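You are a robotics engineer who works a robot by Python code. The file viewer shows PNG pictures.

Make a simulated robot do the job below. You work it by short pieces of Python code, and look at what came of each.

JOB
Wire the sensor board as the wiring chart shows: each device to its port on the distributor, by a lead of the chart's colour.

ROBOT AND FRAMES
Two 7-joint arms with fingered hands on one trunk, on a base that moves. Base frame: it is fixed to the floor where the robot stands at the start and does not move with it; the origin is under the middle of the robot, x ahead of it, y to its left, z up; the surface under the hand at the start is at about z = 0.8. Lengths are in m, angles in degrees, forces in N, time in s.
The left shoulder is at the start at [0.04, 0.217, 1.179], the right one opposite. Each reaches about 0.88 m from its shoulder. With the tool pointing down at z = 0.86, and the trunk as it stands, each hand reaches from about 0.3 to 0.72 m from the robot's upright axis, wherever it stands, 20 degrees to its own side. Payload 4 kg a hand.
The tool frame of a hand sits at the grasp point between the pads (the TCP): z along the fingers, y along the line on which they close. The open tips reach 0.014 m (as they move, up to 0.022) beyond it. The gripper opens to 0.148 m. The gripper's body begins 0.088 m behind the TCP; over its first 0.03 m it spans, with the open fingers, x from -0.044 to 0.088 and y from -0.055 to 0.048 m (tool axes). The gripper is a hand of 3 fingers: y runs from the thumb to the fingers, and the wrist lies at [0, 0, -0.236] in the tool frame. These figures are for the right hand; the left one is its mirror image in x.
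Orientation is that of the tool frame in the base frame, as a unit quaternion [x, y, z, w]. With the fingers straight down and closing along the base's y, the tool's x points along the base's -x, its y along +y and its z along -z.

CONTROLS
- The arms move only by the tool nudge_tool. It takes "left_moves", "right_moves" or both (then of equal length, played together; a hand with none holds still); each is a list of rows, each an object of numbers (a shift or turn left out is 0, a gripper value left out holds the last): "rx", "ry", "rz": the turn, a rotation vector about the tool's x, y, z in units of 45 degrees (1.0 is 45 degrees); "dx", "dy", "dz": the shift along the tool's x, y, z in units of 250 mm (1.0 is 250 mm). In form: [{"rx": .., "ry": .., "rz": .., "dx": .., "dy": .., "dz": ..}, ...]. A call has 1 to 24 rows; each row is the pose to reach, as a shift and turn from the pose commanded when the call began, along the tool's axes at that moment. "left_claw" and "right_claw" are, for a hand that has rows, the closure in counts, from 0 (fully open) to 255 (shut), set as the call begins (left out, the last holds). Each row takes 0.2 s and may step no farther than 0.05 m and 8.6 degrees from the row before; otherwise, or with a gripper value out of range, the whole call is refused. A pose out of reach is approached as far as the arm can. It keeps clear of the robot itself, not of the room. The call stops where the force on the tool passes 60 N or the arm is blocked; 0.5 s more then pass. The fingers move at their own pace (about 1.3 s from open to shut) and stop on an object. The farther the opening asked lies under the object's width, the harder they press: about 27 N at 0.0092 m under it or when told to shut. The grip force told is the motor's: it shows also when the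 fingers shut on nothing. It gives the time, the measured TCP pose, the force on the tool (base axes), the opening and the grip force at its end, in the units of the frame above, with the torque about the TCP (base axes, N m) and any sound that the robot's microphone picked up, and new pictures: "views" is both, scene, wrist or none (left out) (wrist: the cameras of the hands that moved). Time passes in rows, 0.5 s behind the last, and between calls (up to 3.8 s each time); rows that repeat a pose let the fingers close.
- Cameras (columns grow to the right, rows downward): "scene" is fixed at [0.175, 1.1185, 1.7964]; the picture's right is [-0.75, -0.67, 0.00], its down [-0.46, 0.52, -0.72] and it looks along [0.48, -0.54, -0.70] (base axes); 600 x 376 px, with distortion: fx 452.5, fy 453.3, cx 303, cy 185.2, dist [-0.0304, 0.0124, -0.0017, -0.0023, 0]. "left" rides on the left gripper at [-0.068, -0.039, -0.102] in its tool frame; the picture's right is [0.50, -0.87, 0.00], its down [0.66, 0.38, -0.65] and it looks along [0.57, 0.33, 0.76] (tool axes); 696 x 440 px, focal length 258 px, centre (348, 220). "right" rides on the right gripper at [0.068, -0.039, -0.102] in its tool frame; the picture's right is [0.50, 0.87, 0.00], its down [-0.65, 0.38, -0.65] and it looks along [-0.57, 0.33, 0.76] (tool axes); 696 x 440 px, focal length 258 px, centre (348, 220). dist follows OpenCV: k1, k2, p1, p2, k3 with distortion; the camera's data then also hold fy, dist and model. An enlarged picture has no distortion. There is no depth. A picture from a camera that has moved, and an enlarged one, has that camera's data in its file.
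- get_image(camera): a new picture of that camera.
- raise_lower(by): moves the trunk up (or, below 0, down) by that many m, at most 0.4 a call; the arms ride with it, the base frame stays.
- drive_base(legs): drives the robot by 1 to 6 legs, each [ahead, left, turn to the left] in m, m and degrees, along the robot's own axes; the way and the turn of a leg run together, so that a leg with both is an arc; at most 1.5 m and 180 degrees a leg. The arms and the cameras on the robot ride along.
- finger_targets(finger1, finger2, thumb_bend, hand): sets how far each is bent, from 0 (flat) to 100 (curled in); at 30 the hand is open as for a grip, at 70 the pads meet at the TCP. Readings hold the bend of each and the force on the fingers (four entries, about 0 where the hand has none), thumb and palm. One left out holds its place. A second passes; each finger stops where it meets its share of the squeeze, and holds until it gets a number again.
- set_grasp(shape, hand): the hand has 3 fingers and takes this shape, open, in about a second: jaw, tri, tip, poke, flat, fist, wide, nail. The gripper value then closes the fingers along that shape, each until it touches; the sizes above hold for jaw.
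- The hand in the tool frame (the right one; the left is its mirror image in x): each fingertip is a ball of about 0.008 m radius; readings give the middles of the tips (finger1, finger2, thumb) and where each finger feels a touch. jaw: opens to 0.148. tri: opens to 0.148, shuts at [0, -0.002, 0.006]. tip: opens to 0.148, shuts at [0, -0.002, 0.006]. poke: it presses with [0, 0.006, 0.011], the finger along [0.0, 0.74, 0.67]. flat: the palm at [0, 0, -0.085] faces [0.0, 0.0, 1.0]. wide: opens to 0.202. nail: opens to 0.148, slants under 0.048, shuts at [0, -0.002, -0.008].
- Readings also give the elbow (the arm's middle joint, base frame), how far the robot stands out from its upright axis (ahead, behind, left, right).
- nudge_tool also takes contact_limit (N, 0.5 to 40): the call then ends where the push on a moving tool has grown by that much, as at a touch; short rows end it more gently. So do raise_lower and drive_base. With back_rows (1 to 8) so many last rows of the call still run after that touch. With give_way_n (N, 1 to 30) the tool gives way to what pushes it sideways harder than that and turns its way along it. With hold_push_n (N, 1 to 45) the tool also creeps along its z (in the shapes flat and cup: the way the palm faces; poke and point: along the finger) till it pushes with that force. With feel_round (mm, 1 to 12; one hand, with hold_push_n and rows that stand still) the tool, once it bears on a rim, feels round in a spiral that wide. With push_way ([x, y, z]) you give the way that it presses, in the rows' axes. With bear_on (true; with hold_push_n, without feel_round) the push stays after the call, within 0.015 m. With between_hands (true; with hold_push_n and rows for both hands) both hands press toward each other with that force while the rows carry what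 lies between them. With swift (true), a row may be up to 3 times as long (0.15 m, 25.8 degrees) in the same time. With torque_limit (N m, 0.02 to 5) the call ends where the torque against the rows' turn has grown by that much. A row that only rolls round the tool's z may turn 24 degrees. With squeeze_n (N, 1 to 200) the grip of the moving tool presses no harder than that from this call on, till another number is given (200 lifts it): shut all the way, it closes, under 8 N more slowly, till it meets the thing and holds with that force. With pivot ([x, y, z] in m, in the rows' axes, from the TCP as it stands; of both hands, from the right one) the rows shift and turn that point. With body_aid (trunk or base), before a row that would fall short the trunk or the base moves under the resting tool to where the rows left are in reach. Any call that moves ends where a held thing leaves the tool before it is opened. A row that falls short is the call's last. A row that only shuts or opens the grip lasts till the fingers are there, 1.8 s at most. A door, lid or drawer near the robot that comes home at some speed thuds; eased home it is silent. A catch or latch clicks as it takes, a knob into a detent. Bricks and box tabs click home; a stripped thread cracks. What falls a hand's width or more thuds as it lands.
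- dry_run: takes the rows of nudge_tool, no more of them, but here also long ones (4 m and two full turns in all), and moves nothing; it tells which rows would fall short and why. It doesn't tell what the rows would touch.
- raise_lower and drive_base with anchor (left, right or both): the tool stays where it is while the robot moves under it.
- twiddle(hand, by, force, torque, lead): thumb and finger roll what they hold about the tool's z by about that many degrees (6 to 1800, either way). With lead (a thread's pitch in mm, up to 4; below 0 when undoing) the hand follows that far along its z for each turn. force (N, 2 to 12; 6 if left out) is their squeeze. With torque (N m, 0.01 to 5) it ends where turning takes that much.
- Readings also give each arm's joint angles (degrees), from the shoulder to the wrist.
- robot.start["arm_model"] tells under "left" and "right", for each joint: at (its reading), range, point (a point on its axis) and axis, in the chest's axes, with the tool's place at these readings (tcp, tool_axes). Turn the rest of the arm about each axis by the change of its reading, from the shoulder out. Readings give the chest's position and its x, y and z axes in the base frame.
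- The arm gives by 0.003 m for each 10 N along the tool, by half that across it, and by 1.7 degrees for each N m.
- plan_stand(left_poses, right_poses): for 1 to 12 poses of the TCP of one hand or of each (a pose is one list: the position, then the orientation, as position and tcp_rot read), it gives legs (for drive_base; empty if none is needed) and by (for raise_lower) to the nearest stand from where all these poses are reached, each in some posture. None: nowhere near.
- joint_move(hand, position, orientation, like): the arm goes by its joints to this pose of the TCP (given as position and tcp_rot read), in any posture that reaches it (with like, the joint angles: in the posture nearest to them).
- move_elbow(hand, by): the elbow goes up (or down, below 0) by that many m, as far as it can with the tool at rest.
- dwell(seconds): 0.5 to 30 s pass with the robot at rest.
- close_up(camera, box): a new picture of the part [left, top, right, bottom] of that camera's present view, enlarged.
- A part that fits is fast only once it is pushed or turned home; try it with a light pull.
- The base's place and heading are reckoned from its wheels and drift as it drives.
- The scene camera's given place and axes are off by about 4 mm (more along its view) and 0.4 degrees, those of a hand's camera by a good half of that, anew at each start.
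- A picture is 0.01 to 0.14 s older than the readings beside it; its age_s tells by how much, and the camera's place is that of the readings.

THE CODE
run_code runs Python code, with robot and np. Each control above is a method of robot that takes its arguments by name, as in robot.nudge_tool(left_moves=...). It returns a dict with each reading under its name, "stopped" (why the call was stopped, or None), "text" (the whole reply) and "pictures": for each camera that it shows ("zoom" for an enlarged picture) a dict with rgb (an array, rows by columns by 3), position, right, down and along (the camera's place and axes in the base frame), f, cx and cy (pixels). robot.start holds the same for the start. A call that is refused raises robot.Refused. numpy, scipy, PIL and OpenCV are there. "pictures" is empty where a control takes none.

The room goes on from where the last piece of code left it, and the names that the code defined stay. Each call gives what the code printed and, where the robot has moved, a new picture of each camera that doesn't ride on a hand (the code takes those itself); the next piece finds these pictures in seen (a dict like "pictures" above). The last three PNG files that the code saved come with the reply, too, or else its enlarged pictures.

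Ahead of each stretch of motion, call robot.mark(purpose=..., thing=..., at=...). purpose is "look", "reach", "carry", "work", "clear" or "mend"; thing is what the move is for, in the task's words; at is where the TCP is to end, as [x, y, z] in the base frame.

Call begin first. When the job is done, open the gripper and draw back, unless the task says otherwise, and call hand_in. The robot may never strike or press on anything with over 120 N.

Request:
begin()

```text
The code runs in /workdir/runs/start0.
clock: 0.0
left_position: [0.168, 0.5874, 1.1731]
left_tcp_rot: [-0.001, 1.0, 0.0, -0.001]
left_force: [-0.3, 0.0, 0.2]
left_torque: [-0.01, -0.02, 0.02]
left_width: 0.1481
left_grasp_force: 0.1
left_shape: jaw
left_bend: [30.0, 30.0, 30.0]
left_finger forces: [0.0, 0.0, 0.1, 0.0, 0.0, 0.0]
left_fingertips: [[-0.0708, 0.0411, 0.0059], [0.0708, 0.0407, 0.006], [-0.0005, -0.082, 0.006]]
left_joint angles: [119.7, 19.4, 62.8, 103.1, 17.4, 121.3, 96.9]
left_elbow: [0.3247, 0.3637, 1.3572]
right_position: [0.4505, 0.0554, 1.1939]
right_tcp_rot: [0.0, 1.0, 0.0, 0.0]
right_force: [0.1, 0.4, 0.5]
right_torque: [-0.02, -0.04, -0.02]
right_width: 0.148
right_grasp_force: 0.0
right_shape: jaw
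right_bend: [30.0, 30.0, 30.0]
right_finger forces: [0.0, 0.1, 0.1, 0.0, 0.1, 0.0]
right_fingertips: [[0.071, 0.0408, 0.0061], [-0.0708, 0.0409, 0.0057], [0.0, -0.0817, 0.0057]]
right_joint angles: [124.3, 2.5, -93.7, 75.5, -96.6, 118.9, 123.5]
right_elbow: [0.3436, -0.2025, 1.382]
trunk travel left (down, up): [-0.35, 0.156]
robot x, y, heading: [0.0024, -0.0036, 0.0]
stands out: [0.532, 0.276, 0.64, 0.276]
chest position: [0.0047, 0.0026, 1.1795]
chest axes: [[1.0, 0.0, -0.004], [0.0, 1.0, -0.0019], [0.004, 0.0019, 1.0]]
at 0 s; pictures: scene
```

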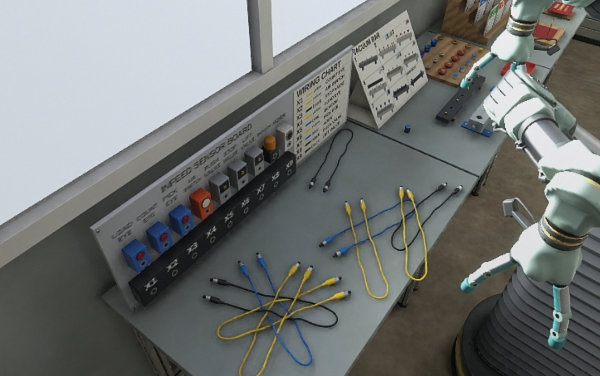

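```python
from PIL import Image
def save(p,name):
    Image.fromarray(np.asarray(p['rgb']).astype(np.uint8)).save(name)
print(robot.start.keys())
r=robot.close_up(camera='scene',box=[280,45,380,165]); save(r['pictures']['zoom'],'a.png'); print(r['text'])
r=robot.close_up(camera='scene',box=[90,170,220,320]); save(r['pictures']['zoom'],'b.png')
r=robot.close_up(camera='scene',box=[190,100,320,250]); save(r['pictures']['zoom'],'c.png')
print({k:v for k,v in r['pictures']['zoom'].items() if k!='rgb'})
```

```text
dict_keys(['stopped', 'text', 'clock', 'left_position', 'left_tcp_rot', 'left_force', 'left_torque', 'left_width', 'left_grasp_force', 'left_shape', 'left_bend', 'left_finger forces', 'left_fingertips', 'left_joint angles', 'left_elbow', 'right_position', 'right_tcp_rot', 'right_force', 'right_torque', 'right_width', 'right_grasp_force', 'right_shape', 'right_bend', 'right_finger forces', 'right_fingertips', 'right_joint angles', 'right_elbow', 'trunk travel left (down, up)', 'robot x, y, heading', 'stands out', 'chest position', 'chest axes', 'pictures', 'arm_model'])
3.13 times; it has an f, cx and cy of its own
{'position': array([0.175 , 1.1185, 1.7964]), 'right': array([-0.7455, -0.6665,  0.    ]), 'down': array([-0.4637,  0.5187, -0.7183]), 'along': array([ 0.4787, -0.5355, -0.6958]), 'f': 1136.7, 'cx': 420.5, 'cy': 213.6, 'age_s': 0.087}
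at 0 s; pictures: a.png, b.png, c.png
```

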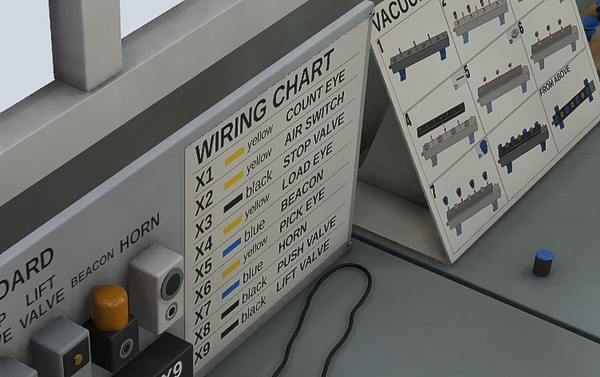

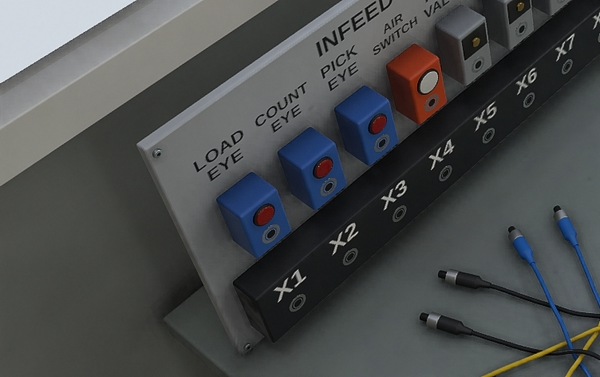

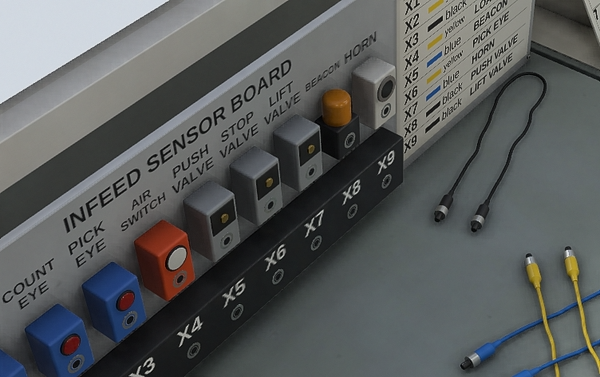

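```python
def zoom(cam,box,name=None):
    r=robot.close_up(camera=cam,box=[int(b) for b in box]); p=r['pictures']['zoom']
    if name: save(p,name)
    return p
z1=zoom('scene',[285,65,365,165],'a.png')
z2=zoom('scene',[190,235,370,376],'b.png')
z3=zoom('scene',[300,160,480,310],'c.png')
print(robot.start['arm_model'])
```

```text
{'left': {'at': [119.71, 19.39, 62.82, 103.1, 17.39, 121.28, 96.9], 'range': [[-66.0, 170.0], [-23.0, 147.0], [-147.0, 147.0], [2.0, 144.0], [-164.0, 164.0], [-164.0, 164.0], [-172.0, 172.0]], 'point': [[0.0353, 0.1441, 0.0012], [0.0353, 0.2143, 0.0014], [0.1249, 0.2506, 0.053], [0.3193, 0.3604, 0.1811], [0.2816, 0.4418, 0.2087], [0.1575, 0.5819, 0.2345], [0.1579, 0.582, 0.1795]], 'axis': [[0.0, -1.0, -0.0019], [-0.4991, -0.0017, 0.8665], [-0.8174, -0.3311, -0.4714], [-0.3126, -0.4325, 0.8457], [0.6566, -0.7418, -0.1366], [-0.1076, -0.861, 0.497], [-0.007, -0.0028, 1.0]], 'slides': [False, False, False, False, False, False, False], 'tcp': [0.1592, 0.5825, -0.0011], 'tool_axes': [[-1.0, 0.0002, -0.007], [0.0001, 1.0, 0.0028], [0.007, 0.0028, -1.0]]}, 'right': {'at': [124.33, 2.52, -93.7, 75.46, -96.63, 118.88, 123.5], 'range': [[-66.0, 170.0], [-23.0, 147.0], [-147.0, 147.0], [2.0, 144.0], [-164.0, 164.0], [-164.0, 164.0], [-172.0, 172.0]], 'point': [[0.0353, -0.1487, 0.0007], [0.0353, -0.2188, 0.0005], [0.1255, -0.2238, 0.0626], [0.338, -0.2053, 0.2067], [0.386, -0.1294, 0.2338], [0.4383, 0.0508, 0.2558], [0.4387, 0.0509, 0.2008]], 'axis': [[0.0, -1.0, -0.0019], [0.5673, 0.0016, -0.8235], [0.8227, -0.0451, 0.5666], [-0.5638, 0.0629, 0.8235], [0.277, 0.9537, 0.1168], [-0.4744, 0.7236, -0.5014], [0.007, 0.0029, -1.0]], 'slides': [False, False, False, False, False, False, False], 'tcp': [0.44, 0.0515, 0.0202], 'tool_axes': [[-1.0, 0.0002, -0.007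], [0.0001, 1.0, 0.0029], [0.007, 0.0029, -1.0]]}}
at 0 s; pictures: a.png, b.png, c.png
```

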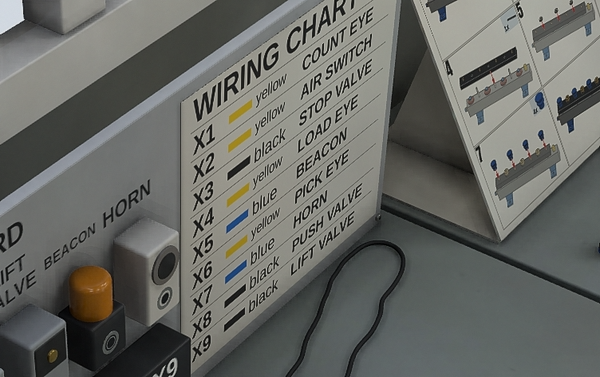

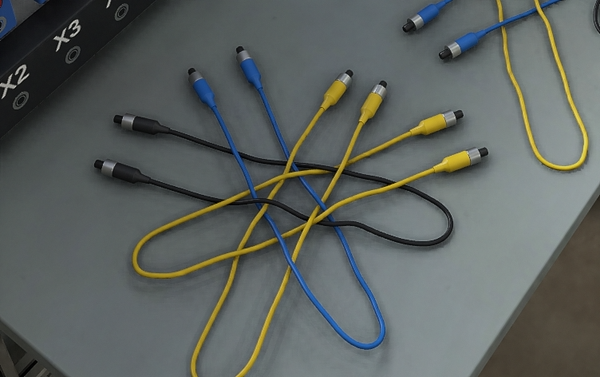

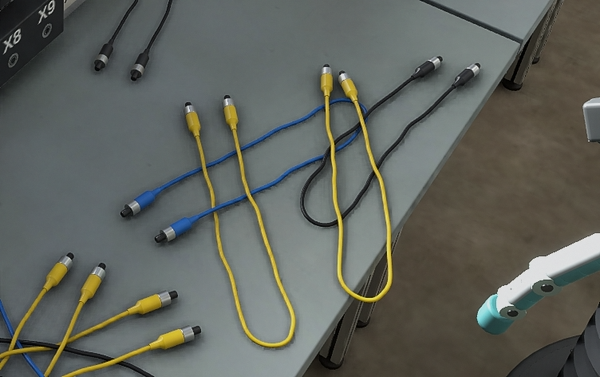

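```python
def ray(p,u,v):
    d=np.array(p['along'])+np.array(p['right'])*(u-p['cx'])/p['f']+np.array(p['down'])*(v-p['cy'])/p.get('fy',p['f'])
    return d/np.linalg.norm(d)
def onz(p,u,v,z):
    d=ray(p,u,v); o=np.array(p['position']); return o+d*(z-o[2])/d[2]
def onx(p,u,v,x):
    d=ray(p,u,v); o=np.array(p['position']); return o+d*(x-o[0])/d[0]
def proj(p,X):
    q=np.array(X)-np.array(p['position']); z=q@np.array(p['along'])
    return np.array([p['cx']+p['f']*(q@np.array(p['right']))/z, p['cy']+p.get('fy',p['f'])*(q@np.array(p['down']))/z])
def tri(obs):
    A=np.zeros((3,3)); b=np.zeros(3)
    for p,u,v in obs:
        d=ray(p,u,v); M=np.eye(3)-np.outer(d,d); A+=M; b+=M@np.array(p['position'])
    X=np.linalg.solve(A,b)
    return X,[np.round(proj(p,X)-[u,v],1) for p,u,v in obs]
np.set_printoptions(precision=4,suppress=True,linewidth=150)
L0=robot.get_image(camera='left')['pictures']['left']; save(L0,'a.png')
R0=robot.get_image(camera='right')['pictures']['right']; save(R0,'b.png')
print({k:v for k,v in L0.items() if k!='rgb'});print({k:v for k,v in R0.items() if k!='rgb'})
for u,v in [(115,119),(98,164),(192,72),(240,49),(349,73),(383,84),(461,114),(486,151)]:
    print(onz(z2,u,v,0.807))
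```

```text
{'position': array([0.2357, 0.5471, 1.2755]), 'right': array([-0.5013, -0.8652,  0.0023]), 'down': array([-0.654 ,  0.3806,  0.6537]), 'along': array([-0.5666,  0.3262, -0.7567]), 'f': 257.6, 'cx': 348.0, 'cy': 220.0, 'age_s': 0.086}
{'position': array([0.3812, 0.0171, 1.2969]), 'right': array([-0.4995,  0.8664, -0.0005]), 'down': array([0.6564, 0.3788, 0.6523]), 'along': array([ 0.5654,  0.3254, -0.758 ]), 'f': 257.6, 'cx': 348.0, 'cy': 220.0, 'age_s': 0.095}
[0.7998 0.7792 0.807 ]
[0.7728 0.8225 0.807 ]
[0.7854 0.691  0.807 ]
[0.7701 0.6385 0.807 ]
[0.6663 0.5862 0.807 ]
[0.6319 0.5734 0.807 ]
[0.5515 0.5494 0.807 ]
[0.5077 0.5664 0.807 ]
at 0 s; pictures: a.png, b.png
```

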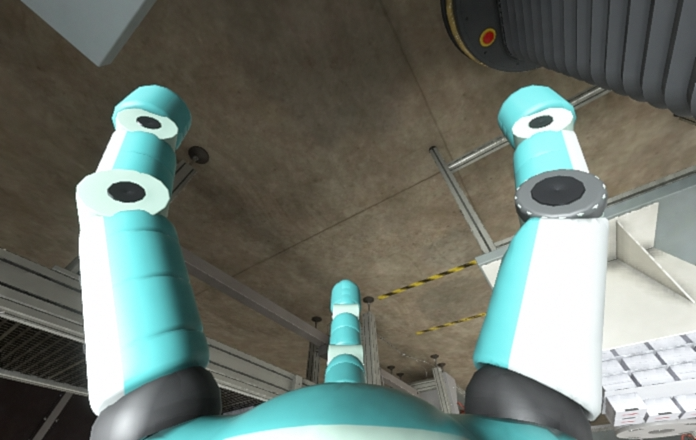

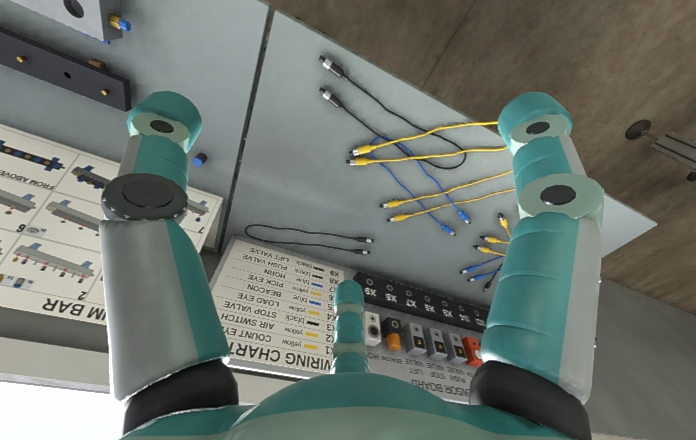

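```python
ra=zoom('right',[345,260,515,380],'a.png')
sa=zoom('scene',[205,125,305,245],'b.png')
rb=zoom('right',[300,40,530,290],'c.png')
```

```text
at 0 s; pictures: a.png, b.png, c.png
```

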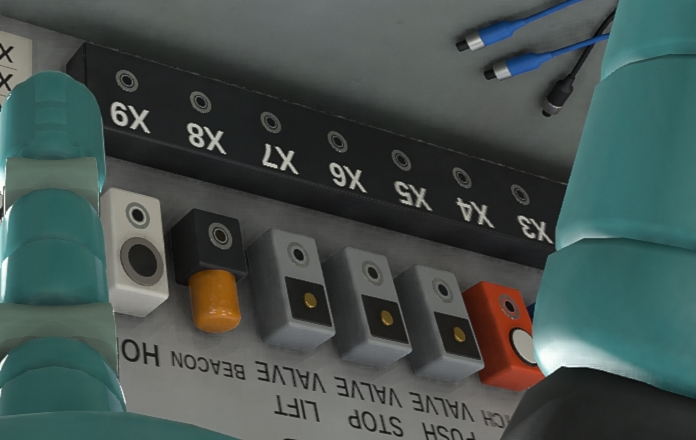

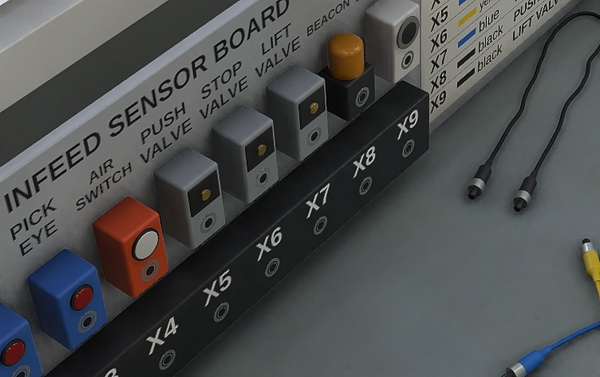

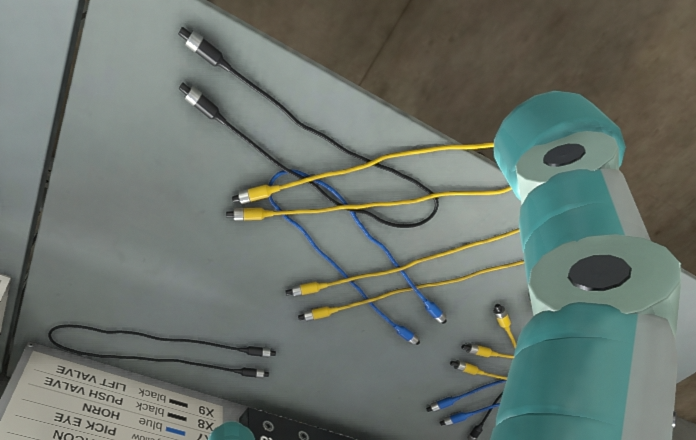

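```python
pairs={'X9':((126,81),(408,149)),'X8':((200,102),(365,186)),'X7':((271,122),(320,225)),'X6':((337,142),(272,267)),'X5':((401,160),(221,312)),'X4':((461,178),(167,359)),
'D9':((137,215),(407,59)),'D8':((220,236),(362,97)),'D7':((298,255),(314,137)),'D6':((372,273),(262,178)),'D5':((443,290),(208,223)),'D4':((509,304),(150,271))}
for k,(a,b) in pairs.items():
    print(k,*tri([(ra,*a),(sa,*b)]))
pp={'k1':((186,33),(474,66)),'k2':((185,88),(438,59)),'y1':((238,199),(342,73)),'y2':((230,214),(327,66)),'y3':((289,292),(227,97)),'y4':((302,317),(188,104)),'b1':((443,321),(160,238)),'b2':((417,342),(125,213))}
for k,(a,b) in pp.items():
    print(k,*tri([(rb,*a),(z3,*b)]))
```

```text
X9 [0.8899 0.3799 0.8524] [array([-1.8,  3. ]), array([1.2, 2.6])]
X8 [0.8835 0.4464 0.8532] [array([-2. ,  3.5]), array([1.6, 3.1])]
X7 [0.8766 0.5126 0.8545] [array([-2.3,  4. ]), array([1.9, 3.8])]
X6 [0.8709 0.5785 0.855 ] [array([-2. ,  3.6]), array([1.9, 3.5])]
X5 [0.8647 0.6448 0.8551] [array([-2. ,  3.6]), array([2. , 3.7])]
X4 [0.8592 0.7103 0.8555] [array([-1.9,  3.3]), array([2. , 3.6])]
D9 [0.8885 0.3795 0.9653] [array([-2.2,  3.9]), array([1.2, 3.2])]
D8 [0.8816 0.4461 0.966 ] [array([-1.7,  3.2]), array([1.1, 2.8])]
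D7 [0.8754 0.5123 0.9661] [array([-1.6,  2.9]), array([1.1, 2.7])]
D6 [0.8697 0.5784 0.9666] [array([-1.8,  3.6]), array([1.5, 3.4])]
D5 [0.8629 0.6443 0.9671] [array([-1.8,  3.6]), array([1.6, 3.5])]
D4 [0.8569 0.7098 0.966 ] [array([-2. ,  4.1]), array([2. , 4.2])]
k1 [0.4776 0.0199 0.7954] [array([-3.2, 10.2]), array([6.5, 3.7])]
k2 [0.5196 0.0399 0.7956] [array([-2.7,  7.3]), array([4.9, 3.4])]
y1 [0.5961 0.1479 0.7988] [array([-2.7,  5.4]), array([4.1, 3.9])]
y2 [0.6177 0.1495 0.7984] [array([-2.5,  4.9]), array([3.7, 3.8])]
y3 [0.6791 0.2796 0.7999] [array([-2.2,  3.8]), array([3.2, 3.9])]
y4 [0.707  0.3218 0.8007] [array([-2.1,  3.6]), array([3.1, 4.1])]
b1 [0.6068 0.502  0.8027] [array([-1.5,  2.2]), array([2.5, 2.7])]
b2 [0.6573 0.501  0.8021] [array([-1.5,  2.3]), array([2.5, 3. ])]
at 0 s; pictures: none, as the robot has not moved
```

```python
h1=zoom('scene',[440,170,600,370],'a.png')
pl=zoom('right',[310,45,380,115],'b.png')
pl2=zoom('scene',[270,250,370,312],'c.png')
```

```text
at 0 s; pictures: a.png, b.png, c.png
```

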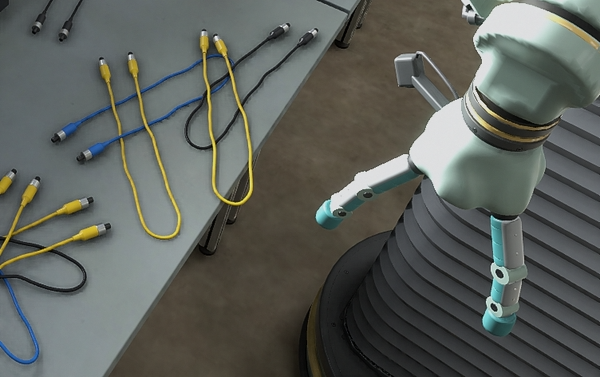

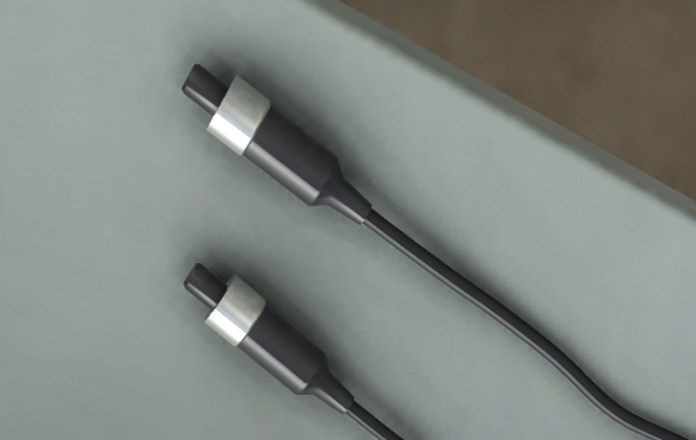

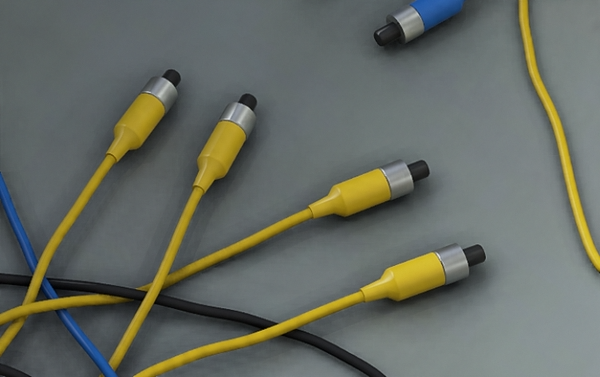

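```python
Z=0.808
pts=[(484,252),(464,258),(437,267),(390,284),(362,294)]
P=[onz(pl2,*q,Z) for q in pts]
print([round(np.linalg.norm(p-P[0]),4) for p in P])
def dia(p,a,b,X):
    dist=(X-p['position'])@p['along']; 
    return np.linalg.norm(ray(p,*a)-ray(p,*b))*np.linalg.norm(X-p['position'])
print(dia(pl2,(408,260),(420,293),P[3]), dia(pl2,(446,246),(458,281),P[2]), dia(pl2,(472,245),(478,264),P[0]))
pts=[(190,79),(224,101),(256,126),(325,183),(367,215)]
P=[onz(pl,*q,Z) for q in pts]
print([round(np.linalg.norm(p-P[0]),4) for p in P])
print(dia(pl,(300,135),(275,177),P[3]), dia(pl,(255,86),(224,140),P[2]), dia(pl,(208,70),(192,100),P[0]))
S0=robot.start['pictures']['scene']
print({k:v for k,v in S0.items() if k!='rgb'})
for q in [(102,297),(330,376),(476,176),(365,130),(420,90)]:
    print(q,onz(S0,*q,0.8))
for q in [(640,0),(524,37),(300,376)]: print(onz(z3,*q,0.8))
for q in [(600,186),(470,376),(0,320)]: print(onz(z2,*q,0.8))
```

```text
[np.float64(0.0), np.float64(0.0091), np.float64(0.0216), np.float64(0.0434), np.float64(0.0562)]
0.014232440408261172 0.01507144930474092 0.00815816896830128
[np.float64(0.0), np.float64(0.0098), np.float64(0.0196), np.float64(0.0419), np.float64(0.0555)]
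0.011841302126919353 0.014793023624339435 0.007960446190713297
{'position': array([0.175 , 1.1185, 1.7964]), 'right': array([-0.7455, -0.6665,  0.    ]), 'down': array([-0.4637,  0.5187, -0.7183]), 'along': array([ 0.4787, -0.5355, -0.6958]), 'f': 452.5, 'cx': 303.0, 'cy': 185.2, 'fy': 453.3, 'dist': array([-0.0304,  0.0124, -0.0017, -0.0023,  0.    ]), 'model': 'radial', 'age_s': 0.087}
(102, 297) [0.9688 0.9912 0.8   ]
(330, 376) [0.4136 0.7622 0.8   ]
(476, 176) [ 0.4721 -0.0529  0.8   ]
(365, 130) [ 0.8843 -0.0116  0.8   ]
(420, 90) [ 0.8759 -0.3749  0.8   ]
[ 0.3798 -0.2409  0.8   ]
[ 0.4629 -0.0683  0.8   ]
[0.4031 0.5387 0.8   ]
[0.407  0.5214 0.8   ]
[0.3879 0.7435 0.8   ]
[0.7193 0.9751 0.8   ]
at 0 s; pictures: none, as the robot has not moved
```

```python
import cv2
def topmap(cam,x0,x1,y0,y1,z=0.803,res=0.001,tiles=None,name=None,grid=0.05):
    xs=np.arange(x1,x0,-res); ys=np.arange(y1,y0,-res)
    X,Y=np.meshgrid(xs,ys,indexing='ij'); W=np.stack([X,Y,np.full_like(X,z)],-1)
    out=np.zeros(X.shape+(3,),np.uint8); best=np.zeros(X.shape)
    for p in tiles:
        q=W-np.array(p['position']); zz=q@np.array(p['along'])
        u=p['cx']+p['f']*(q@np.array(p['right']))/zz; v=p['cy']+p['f']*(q@np.array(p['down']))/zz
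        img=np.asarray(p['rgb']).astype(np.uint8); h,w=img.shape[:2]
        m=np.minimum(np.minimum(u,w-1-u),np.minimum(v,h-1-v))*(zz>0)
        im=cv2.remap(img,u.astype(np.float32),v.astype(np.float32),cv2.INTER_CUBIC)
        k=m>best; out[k]=im[k]; best[k]=m[k]
    out=np.clip((out/255.)**0.75*255,0,255).astype(np.uint8).copy()
    if grid:
        for x in np.arange(np.ceil(x0/grid)*grid,x1,grid):
            r=int(round((x1-x)/res)); cv2.line(out,(0,r),(12,r),(255,0,0),1); cv2.putText(out,'%.2f'%x,(14,r+4),0,0.4,(255,255,255),1)
        for y in np.arange(np.ceil(y0/grid)*grid,y1,grid):
            c=int(round((y1-y)/res)); cv2.line(out,(c,0),(c,12),(255,0,0),1); cv2.putText(out,'%.2f'%y,(c-14,24),0,0.4,(255,255,255),1)
    if name: Image.fromarray(out).save(name)
    return out
def scene_tiles(u0=150,u1=500,v0=110,v1=376,w=120,h=75):
    T=[]
    for u in np.linspace(u0,u1-w,int(np.ceil((u1-u0-w)/(w*0.92)))+1):
        for v in np.linspace(v0,v1-h,int(np.ceil((v1-v0-h)/(h*0.92)))+1):
            T.append(zoom('scene',[u,v,u+w,v+h]))
    return T
T0=scene_tiles()
topmap('scene',0.36,0.95,-0.05,1.0,tiles=T0,name='a.png',res=0.0009)
topmap('scene',0.40,0.82,0.5,0.98,tiles=T0,name='b.png',res=0.0005)
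topmap('scene',0.38,0.75,-0.02,0.54,tiles=T0,name='c.png',res=0.0005);
```

```text
at 0 s; pictures: a.png, b.png, c.png
```

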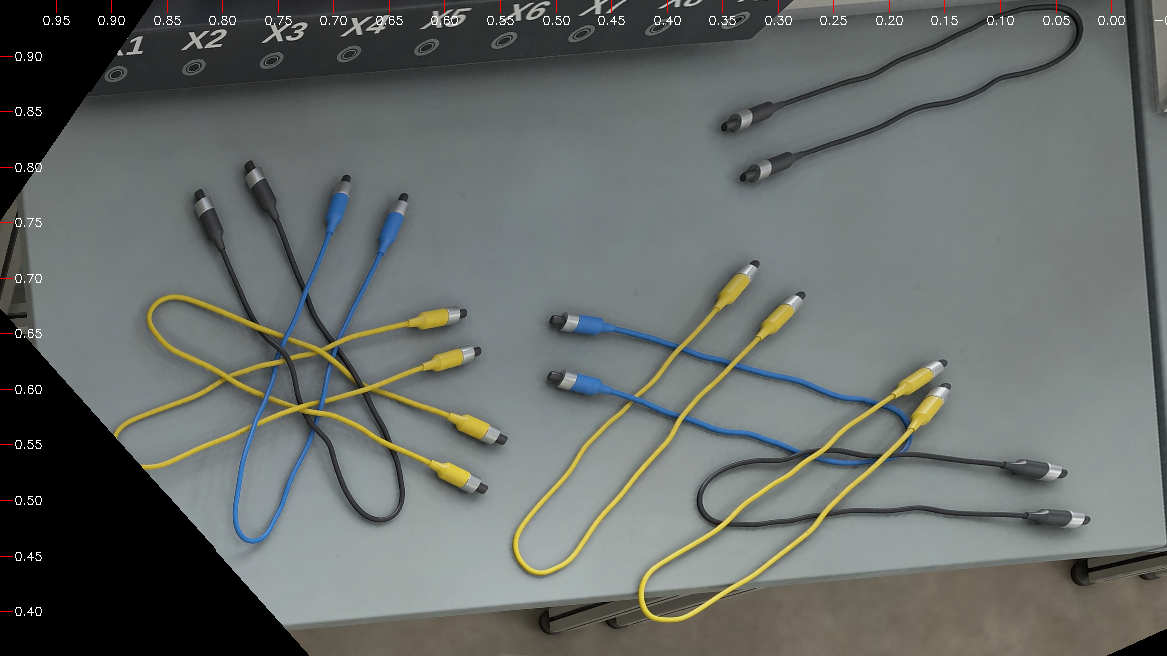

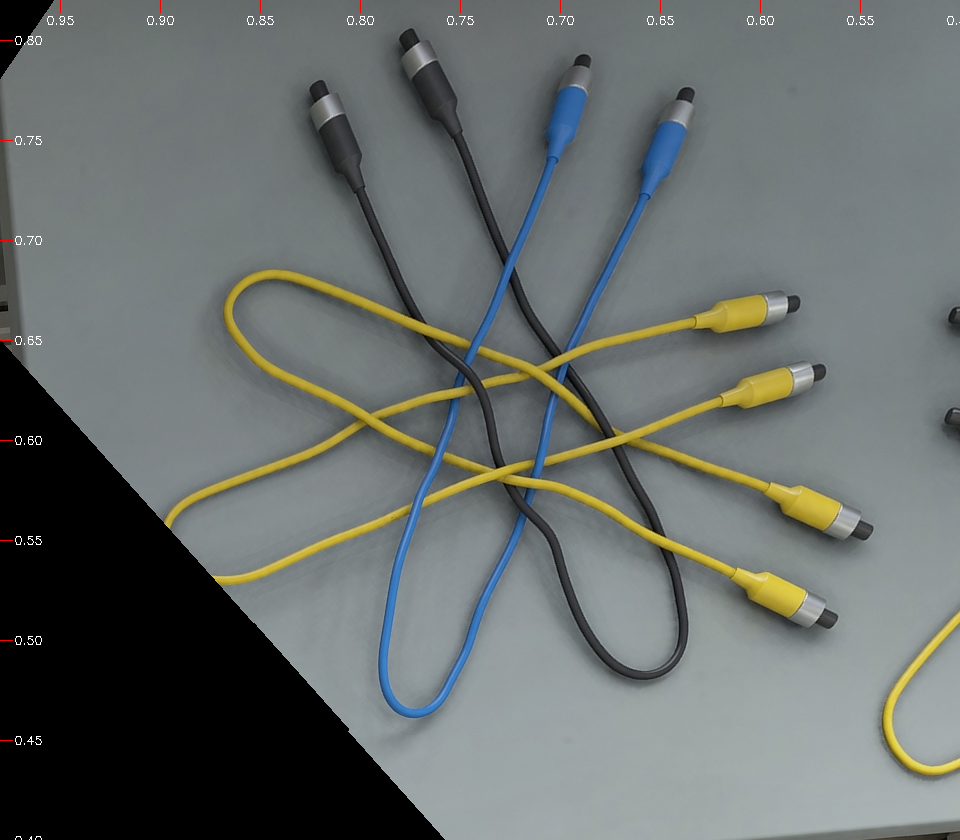

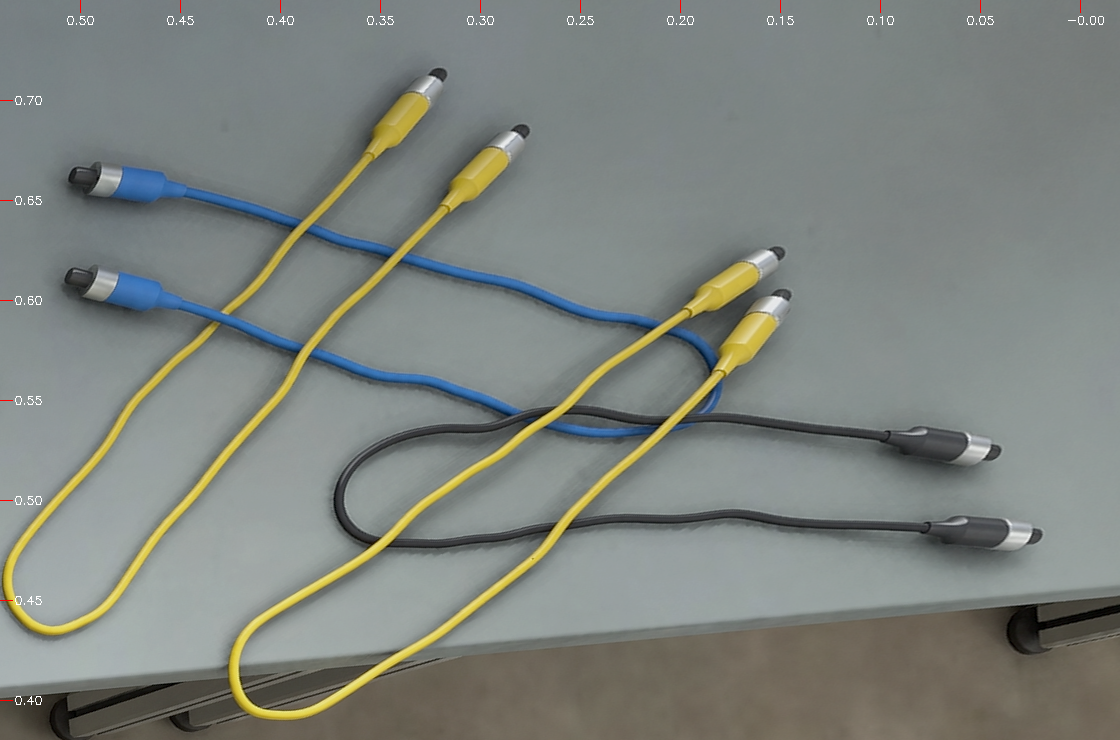

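```python
p=zoom('scene',[240,280,310,330],'a.png')
topmap('scene',0.54,0.70,0.63,0.83,tiles=[p],name='a.png',res=0.0002,z=0.806)
p=zoom('right',[355,265,425,345],'b.png')
p=zoom('scene',[120,225,190,305],'c.png')
```

```text
at 0 s; pictures: a.png, b.png, c.png
```

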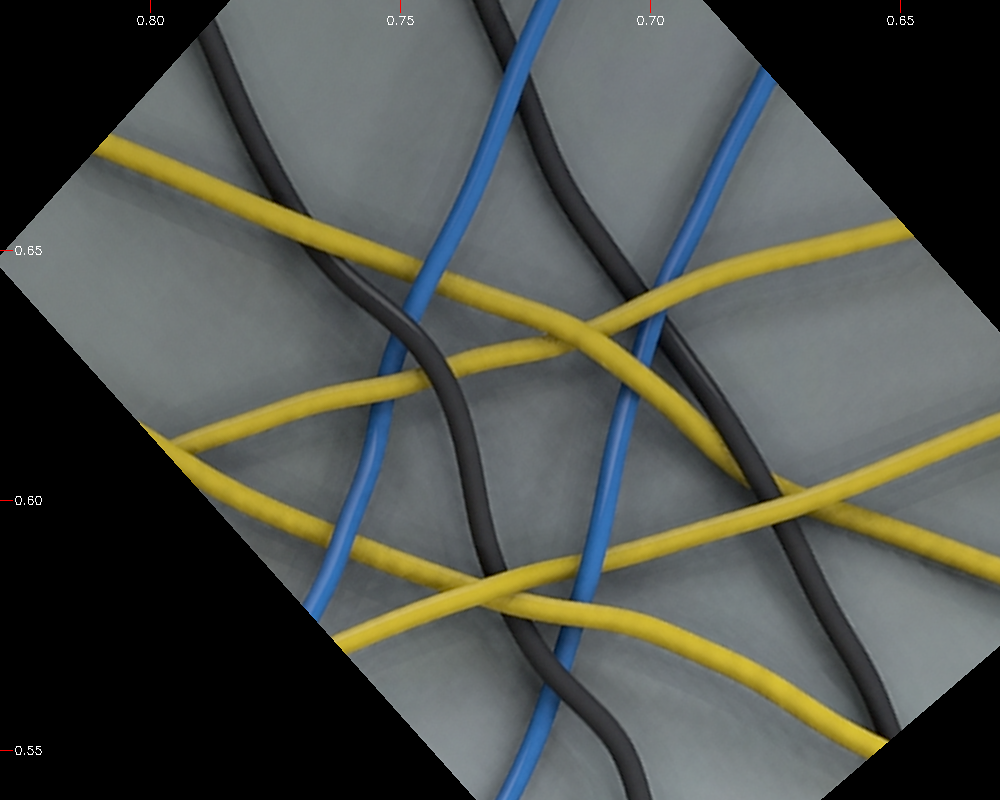

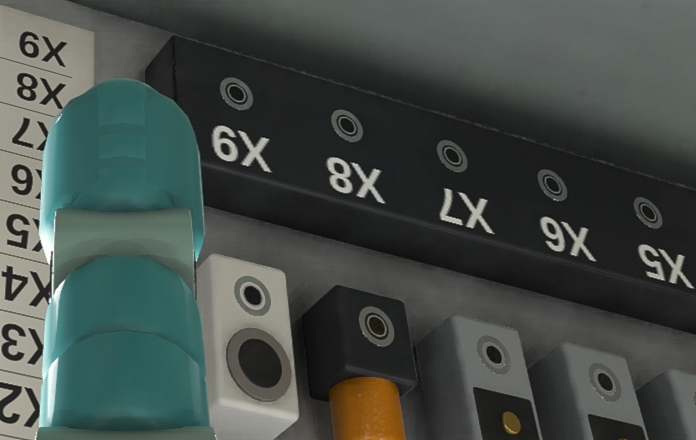

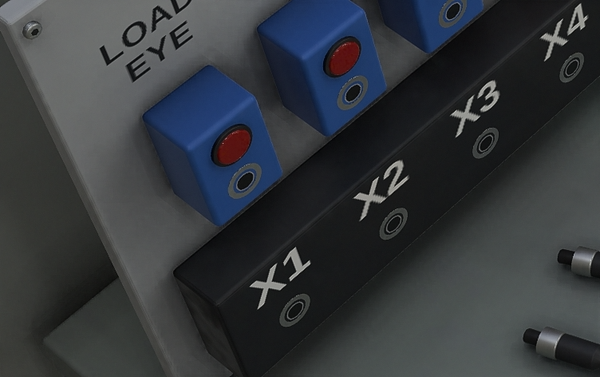

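```python
p1=zoom('scene',[340,100,600,376],'a.png')
p2=zoom('left',[380,0,696,200],'b.png')
for q in [(332,366),(361,322),(512,84),(537,58)]: print(onz(z3,*q,0.0))
ps=robot.plan_stand(right_poses=[[0.835,0.32,0.815,0,1,0,0]])
print(ps['text'])
ps=robot.plan_stand(right_poses=[[0.86,0.5,0.855,0,1,0,0]])
print(ps['text'])
```

```text
[0.5548 0.0181 0.    ]
[ 0.5649 -0.0957  0.    ]
[ 0.6432 -0.8582  0.    ]
[ 0.6393 -0.9747  0.    ]
legs: [[0.225, 0.3, 0.0], [0.0, 0.0, 30.0]]
by: -0.2
legs: [[0.225, 0.3, 0.0], [0.0, 0.0, 60.0]]
by: -0.2
at 0 s; pictures: scene, a.png, b.png
```

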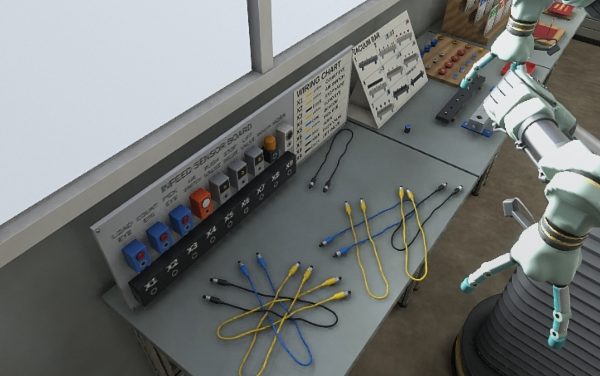

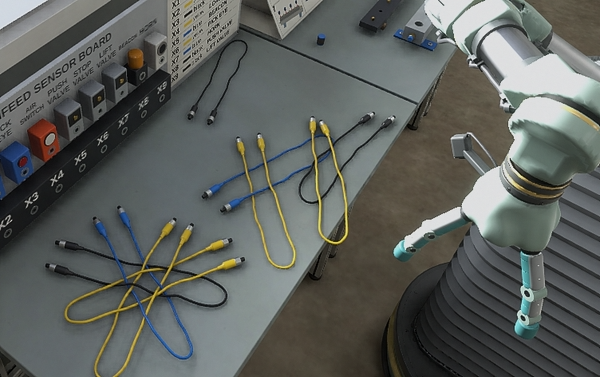

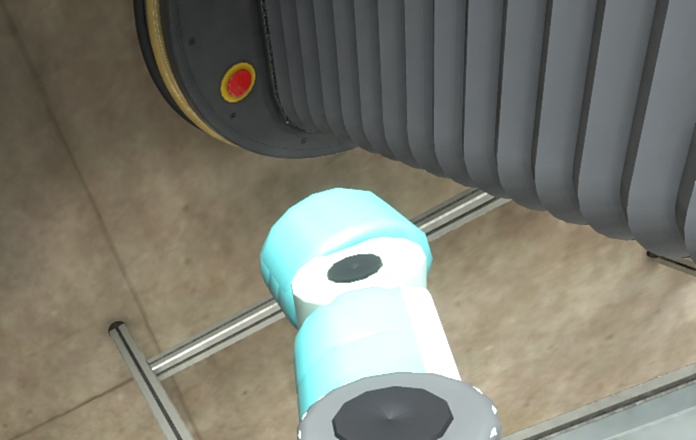

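```python
from scipy.spatial.transform import Rotation as Rot, Slerp
from scipy.optimize import least_squares
AM=robot.start['arm_model']
def rodr(a,t):
    K=np.array([[0,-a[2],a[1]],[a[2],0,-a[0]],[-a[1],a[0],0]]); return np.eye(3)+np.sin(t)*K+(1-np.cos(t))*K@K
def fk(h,q,full=False):
    m=AM[h]; R=np.eye(3); t=np.zeros(3); pts=[]; axs=[]
    for i in range(7):
        a=np.array(m['axis'][i]); a=a/np.linalg.norm(a); p=np.array(m['point'][i])
        pts.append(R@p+t); axs.append(R@a)
        Ri=rodr(a,np.radians(q[i]-m['at'][i])); t=R@(p-Ri@p)+t; R=R@Ri
    P=R@np.array(m['tcp'])+t; RR=R@np.array(m['tool_axes']).T
    return (P,RR,np.array(pts),np.array(axs)) if full else (P,RR)
def Rz(d): return rodr([0,0,1],np.radians(d))
def ik(h,P,R,q0,chest,iters=60):
    cp,cR=chest; P=cR.T@(P-cp); R=cR.T@R; q=np.array(q0,float); rg=np.array(AM[h]['range'])
    for _ in range(iters):
        p,r,pts,axs=fk(h,q,True)
        e=np.r_[P-p,0.3*Rot.from_matrix(R@r.T).as_rotvec()]
        if np.linalg.norm(e)<2e-4: break
        J=np.r_[np.cross(axs,p-pts).T,0.3*axs.T]
        for k in range(2):
            dq=J.T@np.linalg.solve(J@J.T+1e-4*np.eye(6),e)
            lim=((q<=rg[:,0]+2.01)&(dq<0))|((q>=rg[:,1]-2.01)&(dq>0))
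            if not lim.any(): break
            J=J*(~lim)
        dq=np.degrees(dq); dq*=min(1,15/np.abs(dq).max())
        q=np.clip(q+dq,rg[:,0]+2,rg[:,1]-2)
    return q,np.linalg.norm(e)
def toolR(yaw,th,roll=0):
    a=np.array([np.cos(np.radians(yaw)),np.sin(np.radians(yaw)),0]); Zv=np.array([0,0,1.]); t=np.radians(th)
    z=a*np.sin(t)-Zv*np.cos(t); y=-(a*np.cos(t)+Zv*np.sin(t)); R=np.c_[np.cross(y,z),y,z]
    return rodr(a,np.radians(roll))@R
def unit(yaw): return np.array([np.cos(np.radians(yaw)),np.sin(np.radians(yaw)),0])
plugs={'K1':(0.78,0.82,20),'K2':(0.80,0.775,25),'B1':(0.79,0.69,-17),'B2':(0.77,0.64,-22),'Ya1':(0.67,0.58,-80),'Ya2':(0.635,0.57,-73),'Yb1':(0.555,0.545,-115),'Yb2':(0.51,0.565,-118),'C1':(0.66,0.505,80),'C2':(0.61,0.507,75),'Yc1':(0.71,0.32,-40),'Yc2':(0.685,0.28,-45),'Yd1':(0.625,0.15,-57),'Yd2':(0.605,0.148,-37),'M1':(0.525,0.04,-97),'M2':(0.483,0.02,-93),'N1':(0.835,0.35,108),'N2':(0.79,0.335,108)}
tg={k:(np.array([x,y,0.808])-0.038*unit(a),a) for k,(x,y,a) in plugs.items()}
for i in (1,3,5,7,9):
    s=np.array([0.8647,0.6448,0])+unit(95.3)*0.0665*(5-i)-0.028*unit(5.3)
    tg['X%d'%i]=(s+[0,0,0.855],5.3); tg['D%d'%i]=(s+[0,0,0.966],5.3)
def survey(n,t,cz,th=50):
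    cp=unit(5.3)*n+unit(95.3)*t+[0,0,cz]; ch=(cp,Rz(5.3)); print('stand',cp)
    for k,(P,a) in tg.items():
        s=k.ljust(4)
        for h in ('left','right'):
            R=toolR(a,th); q,e=ik(h,P,R,[60,30,0,80,0,40,0] ,ch)
            w=P-R[:,2]*0.236; sh=cp+Rz(5.3)@np.array([0.035,0.2165*(1 if h=='left' else -1),0])
            s+=' %s d=%.2f e=%.3f %s'%(h[0],np.linalg.norm(w-sh),e,str(np.round(q).astype(int)).ljust(38))
        print(s)
survey(0.22,0.47,1.15)
```

```text
stand [0.1756 0.4883 1.15  ]
K1   l d=0.43 e=0.043 [ 103   27 -145  103 -162   64  108]   r d=0.61 e=0.031 [  68  -21  -99   53 -162   74   61]  
K2   l d=0.45 e=0.020 [ 100   17 -145  100 -162   72  115]   r d=0.58 e=0.000 [  83  -18 -123   62 -157   57   83]  
B1   l d=0.44 e=0.025 [  44   44  -60  105 -162   60   22]   r d=0.62 e=0.049 [  59  -21  -81   52   44 -115  -46]  
B2   l d=0.42 e=0.032 [  44   42  -61  108 -162   62   19]   r d=0.59 e=0.000 [ 52 -21 -72  59 129 124  48]         
Ya1  l d=0.49 e=0.000 [  34   30  -31   93 -125   92  -81]   r d=0.68 e=0.161 [ 68 -21 -96  47 129 162  51]         
Ya2  l d=0.43 e=0.000 [  27   34  -32  108 -128   83  -63]   r d=0.64 e=0.050 [  69  -21 -100   56  162  162   82]  
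Yb1  l d=0.50 e=0.000 [  43   30  -49   91 -114  106 -108]   r d=0.65 e=0.097 [ 62 -21 -79  34 162 162 103]         
Yb2  l d=0.47 e=0.000 [  38   34  -45  100 -117  110 -109]   r d=0.64 e=0.292 [  7 -21 -33  93  40 162  40]         
C1   l d=0.63 e=0.037 [  72  -21 -103   58  162  162   77]   r d=0.44 e=0.000 [  30   34  -37  107 -129   77  -55]  
C2   l d=0.58 e=0.135 [ 18 -21 -49  86  50 162  16]          r d=0.38 e=0.000 [  23   37  -39  121 -139   74  -39]  
Yc1  l d=0.47 e=0.039 [  87   -1 -120   95 -162   51   74]   r d=0.41 e=0.000 [ 18   1 -33 113  84 142   1]         
Yc2  l d=0.48 e=0.041 [  79   -1 -109   94 -162   56   57]   r d=0.39 e=0.000 [ 14   1 -28 118  79 144  -2]         
Yd1  l d=0.52 e=0.012 [  80  -20 -116   82 -162   46   66]   r d=0.34 e=0.000 [  4  -7  -2 129  88 121  -3]         
Yd2  l d=0.53 e=0.068 [  76  -21 -109   85 -162   69   63]   r d=0.28 e=0.002 [ -7  -6   8 142 117 107 -13]         
M1   l d=0.61 e=0.061 [  66  -21 -103   66 -104   33  -23]   r d=0.37 e=0.000 [ 11  -3  12 122  57 147  -6]         
M2   l d=0.59 e=0.091 [  54  -21  -93   69 -133   47  -14]   r d=0.33 e=0.000 [  4  -6  19 132  70 135  -4]         
N1   l d=0.93 e=0.533 [ 70 -21 -99  36  81 162  -2]          r d=0.71 e=0.068 [  76   18  -98    4  -69  115 -158]  
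N2   l d=0.90 e=0.382 [ 50 -21 -60  47  73 162  33]          r d=0.67 e=0.026 [  74   21  -99    8  -72  117 -160]  
X1   l d=0.50 e=0.000 [  54   52  -62   90 -160   58   31]   r d=0.75 e=0.200 [  99  -21 -145   66   44  -34  -33]  
D1   l d=0.48 e=0.000 [  71   56  -69   96 -151   68   27]   r d=0.73 e=0.199 [ 110  -21 -145   61   76  -21  -65]  
X3   l d=0.48 e=0.023 [  93   38 -121   95 -162   55   78]   r d=0.65 e=0.092 [  98  -21 -145   62   66  -41  -49]  
D3   l d=0.46 e=0.000 [  83   44  -87  102 -162   78   46]   r d=0.64 e=0.049 [ 87 -21 -94  46  66 -86 -74]         
X5   l d=0.49 e=0.000 [ 102   11 -141   92 -161   57  108]   r d=0.57 e=0.000 [  92  -11 -126   67 -150   67   88]  
D5   l d=0.47 e=0.000 [  95   25 -104   97 -162   81   65]   r d=0.55 e=0.000 [  95   -4 -105   74 -157   84   67]  
X7   l d=0.54 e=0.000 [  94   -2 -126   77 -156   67   91]   r d=0.51 e=0.000 [  98    6 -133   87 -159   63  100]  
D7   l d=0.53 e=0.000 [  98    4 -109   83 -156   81   72]   r d=0.49 e=0.000 [  96   16 -106   93 -160   82   68]  
X9   l d=0.62 e=0.000 [  82  -21 -112   46 -156   71   71]   r d=0.48 e=0.012 [ 107   18 -145   94 -162   47  112]  
D9   l d=0.60 e=0.000 [  96  -19 -111   55 -145   77   67]   r d=0.46 e=0.000 [  91   36  -98  101 -162   78   57]
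at 0 s; pictures: none, as the robot has not moved
```

```python
for h in ('left','right'):
    for q in ([0]*7,[0,0,0,90,0,0,0],[0,0,0,90,0,-45,0]):
        P,R,pts,axs=fk(h,q,True); print(h,q,P,'elb',pts[3],'wr',pts[5],'x',R[:,0],'y',R[:,1],'z',R[:,2])
def margin(h,q):
    rg=np.array(AM[h]['range']); return min((q-rg[:,0]).min(),(rg[:,1]-q).min())
def ikn(h,P,R,qref,chest,q0=None,w=np.array([1,1,1,.3,.5,.3,.5])):
    cp,cR=chest; Pc=cR.T@(P-cp); Rc=cR.T@R; rg=np.array(AM[h]['range']); qref=np.array(qref,float)
    q=np.array(qref if q0 is None else q0,float)
    for it in range(80):
        p,r,pts,axs=fk(h,q,True)
        e=np.r_[Pc-p,0.3*Rot.from_matrix(Rc@r.T).as_rotvec()]
        J=np.r_[np.cross(axs,p-pts).T,0.3*axs.T]
        Jp=J.T@np.linalg.inv(J@J.T+2e-4*np.eye(6))
        g=w*(qref-q)*0.2+ 1.0*(np.maximum(0,rg[:,0]+20-q)-np.maximum(0,q-rg[:,1]+20))
        dq=np.degrees(Jp@e)+((np.eye(7)-Jp@J)@g if it<60 else 0)
        dq*=min(1,15/(np.abs(dq).max()+1e-9)); q=np.clip(q+dq,rg[:,0],rg[:,1])
    return q,np.linalg.norm(e)
def survey(n,t,cz,th=50,ref=[40,30,-30,80,0,-60,0],keys=None):
    cp=unit(5.3)*n+unit(95.3)*t+[0,0,cz]; ch=(cp,Rz(5.3)); print('stand',cp)
    for k,(P,a) in tg.items():
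        if keys and k not in keys: continue
        s=k.ljust(4)
        for h in ('left','right'):
            R=toolR(a,th); 
            best=None
            for q7 in (-120,0,120):
                q,e=ikn(h,P,R,ref,ch,q0=list(ref[:6])+[q7])
                if best is None or e<best[1]-1e-3: best=(q,e)
                if e<1e-3: break
            q,e=best
            el=cp+Rz(5.3)@fk(h,q,True)[2][3]
            s+=(' %s %s ez=%.2f '%(h[0],str(np.round(q).astype(int)).ljust(36),el[2])) if e<2e-3 else (' %s no %.2f'%(h[0],e)).ljust(48)
        print(s)
survey(0.22,0.47,1.18)
```

```text
left [0, 0, 0, 0, 0, 0, 0] [ 0.0388  0.2158 -0.8774] elb [ 0.0668  0.2149 -0.3638] wr [ 0.0379  0.2155 -0.6418] x [0.0001 1.     0.0019] y [ 1.     -0.0001  0.004 ] z [ 0.004   0.0019 -1.    ]
left [0, 0, 0, 90, 0, 0, 0] [ 0.5803  0.2149 -0.3918] elb [ 0.0668  0.2149 -0.3638] wr [ 0.3447  0.215  -0.3927] x [-0.0001  1.      0.002 ] y [-0.004  -0.0019  1.    ] z [1.    0.    0.004]
left [0, 0, 0, 90, 0, -45, 0] [ 0.5292  0.2451 -0.5362] elb [ 0.0668  0.2149 -0.3638] wr [ 0.3447  0.215  -0.3927] x [0.1255 0.9261 0.356 ] y [ 0.6095 -0.355   0.7089] z [ 0.7828  0.128  -0.609 ]
right [0, 0, 0, 0, 0, 0, 0] [ 0.0389 -0.2174 -0.878 ] elb [ 0.0668 -0.2182 -0.3645] wr [ 0.0379 -0.2178 -0.6424] x [0.0003 1.     0.0017] y [ 1.     -0.0002  0.0041] z [ 0.0041  0.0017 -1.    ]
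right [0, 0, 0, 90, 0, 0, 0] [ 0.5803 -0.2183 -0.3924] elb [ 0.0668 -0.2182 -0.3645] wr [ 0.3447 -0.2183 -0.3935] x [0.    1.    0.002] y [-0.0041 -0.0019  1.    ] z [ 1.     -0.      0.0041]
right [0, 0, 0, 90, 0, -45, 0] [ 0.5292 -0.2478 -0.537 ] elb [ 0.0668 -0.2182 -0.3645] wr [ 0.3447 -0.2183 -0.3935] x [-0.1253  0.9275 -0.3523] y [0.6094 0.3523 0.7103] z [ 0.7829 -0.1257 -0.6094]
stand [0.1756 0.4883 1.18  ]
K1   l [ 37  39 -56 105  32 -90 -82]        ez=0.95  r no 0.06                                      
K2   l [  39   28  -56   99   31 -101  -77] ez=0.93  r [  52  -16  -73   57   23  -69 -102] ez=0.98 
B1   l [  47   43  -70  103   37  -55 -116] ez=0.99  r no 0.10                                      
B2   l [  47   40  -73  107   37  -57 -116] ez=0.99  r no 0.00                                      
Ya1  l [ 55  43 -76  90 -86  53 -74]        ez=1.02  r no 0.23                                      
Ya2  l [  50   47  -75  105 -102   43  -50] ez=1.01  r no 0.23                                      
Yb1  l [ 45  32 -58  88 132 -97 130]        ez=0.97  r no 0.19                                      
Yb2  l [ 44  38 -61  96 133 -94 129]        ez=0.97  r no 0.17                                      
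C1   l no 0.18                                       r [  50   45  -75  104 -108   43  -41] ez=1.01 
C2   l no 0.15                                       r [  85   41 -132  118   -4  -17  -95] ez=1.14 
Yc1  l [  50    5  -83   95   34  -69 -112] ez=0.95  r [  21    8  -42  110   25 -146  -52] ez=0.85 
Yc2  l [  50    1  -85   94   35  -68 -114] ez=0.95  r [  16    8  -35  114   22 -147  -55] ez=0.84 
Yd1  l [  51  -14  -89   80   37  -60 -124] ez=0.96  r [   5   15  -20  125   23 -148  -56] ez=0.83 
Yd2  l [ 40 -23 -88  79  23 -84 -98]        ez=0.93  r [   6   45  -43  138   40 -141  -38] ez=0.91 
M1   l no 0.12                                       r [   7    0    9  118    3 -149  -57] ez=0.82 
M2   l no 0.12                                       r [  -1    3   10  128    9 -149  -59] ez=0.82 
N1   l no 0.41                                       r no 0.07                                      
N2   l no 0.36                                       r no 0.03                                      
X1   l [  48   49  -55   87   48  -56 -123] ez=1.02  r no 0.34                                      
D1   l [  52   49  -41   95   62  -77 -125] ez=1.04  r no 0.42                                      
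X3   l [  49   36  -57   93   41  -74 -106] ez=0.99  r no 0.15                                      
D3   l [  55   35  -48  101   56  -93 -106] ez=1.02  r no 0.11                                      
X5   l [ 50  19 -60  89  36 -87 -97]        ez=0.97  r [ 55  -8 -63  64  26 -88 -91]        ez=0.99 
D5   l [  58   18  -52   97   51 -106  -95] ez=1.01  r [  63   -8  -59   73   40 -105  -89] ez=1.03 
X7   l [ 52   0 -61  74  29 -90 -93]        ez=0.97  r [ 51  11 -61  84  33 -90 -94]        ez=0.96 
D7   l [  60   -1  -55   82   42 -108  -91] ez=1.01  r [  59   10  -54   92   48 -108  -92] ez=1.01 
X9   l [ 59 -23 -64  41  20 -77 -92]        ez=1.03  r [  49   29  -58   93   39  -81 -101] ez=0.98 
D9   l [ 68 -21 -61  53  35 -96 -89]        ez=1.07  r [  56   28  -50  100   54 -100 -101] ez=1.01
at 0 s; pictures: none, as the robot has not moved
```

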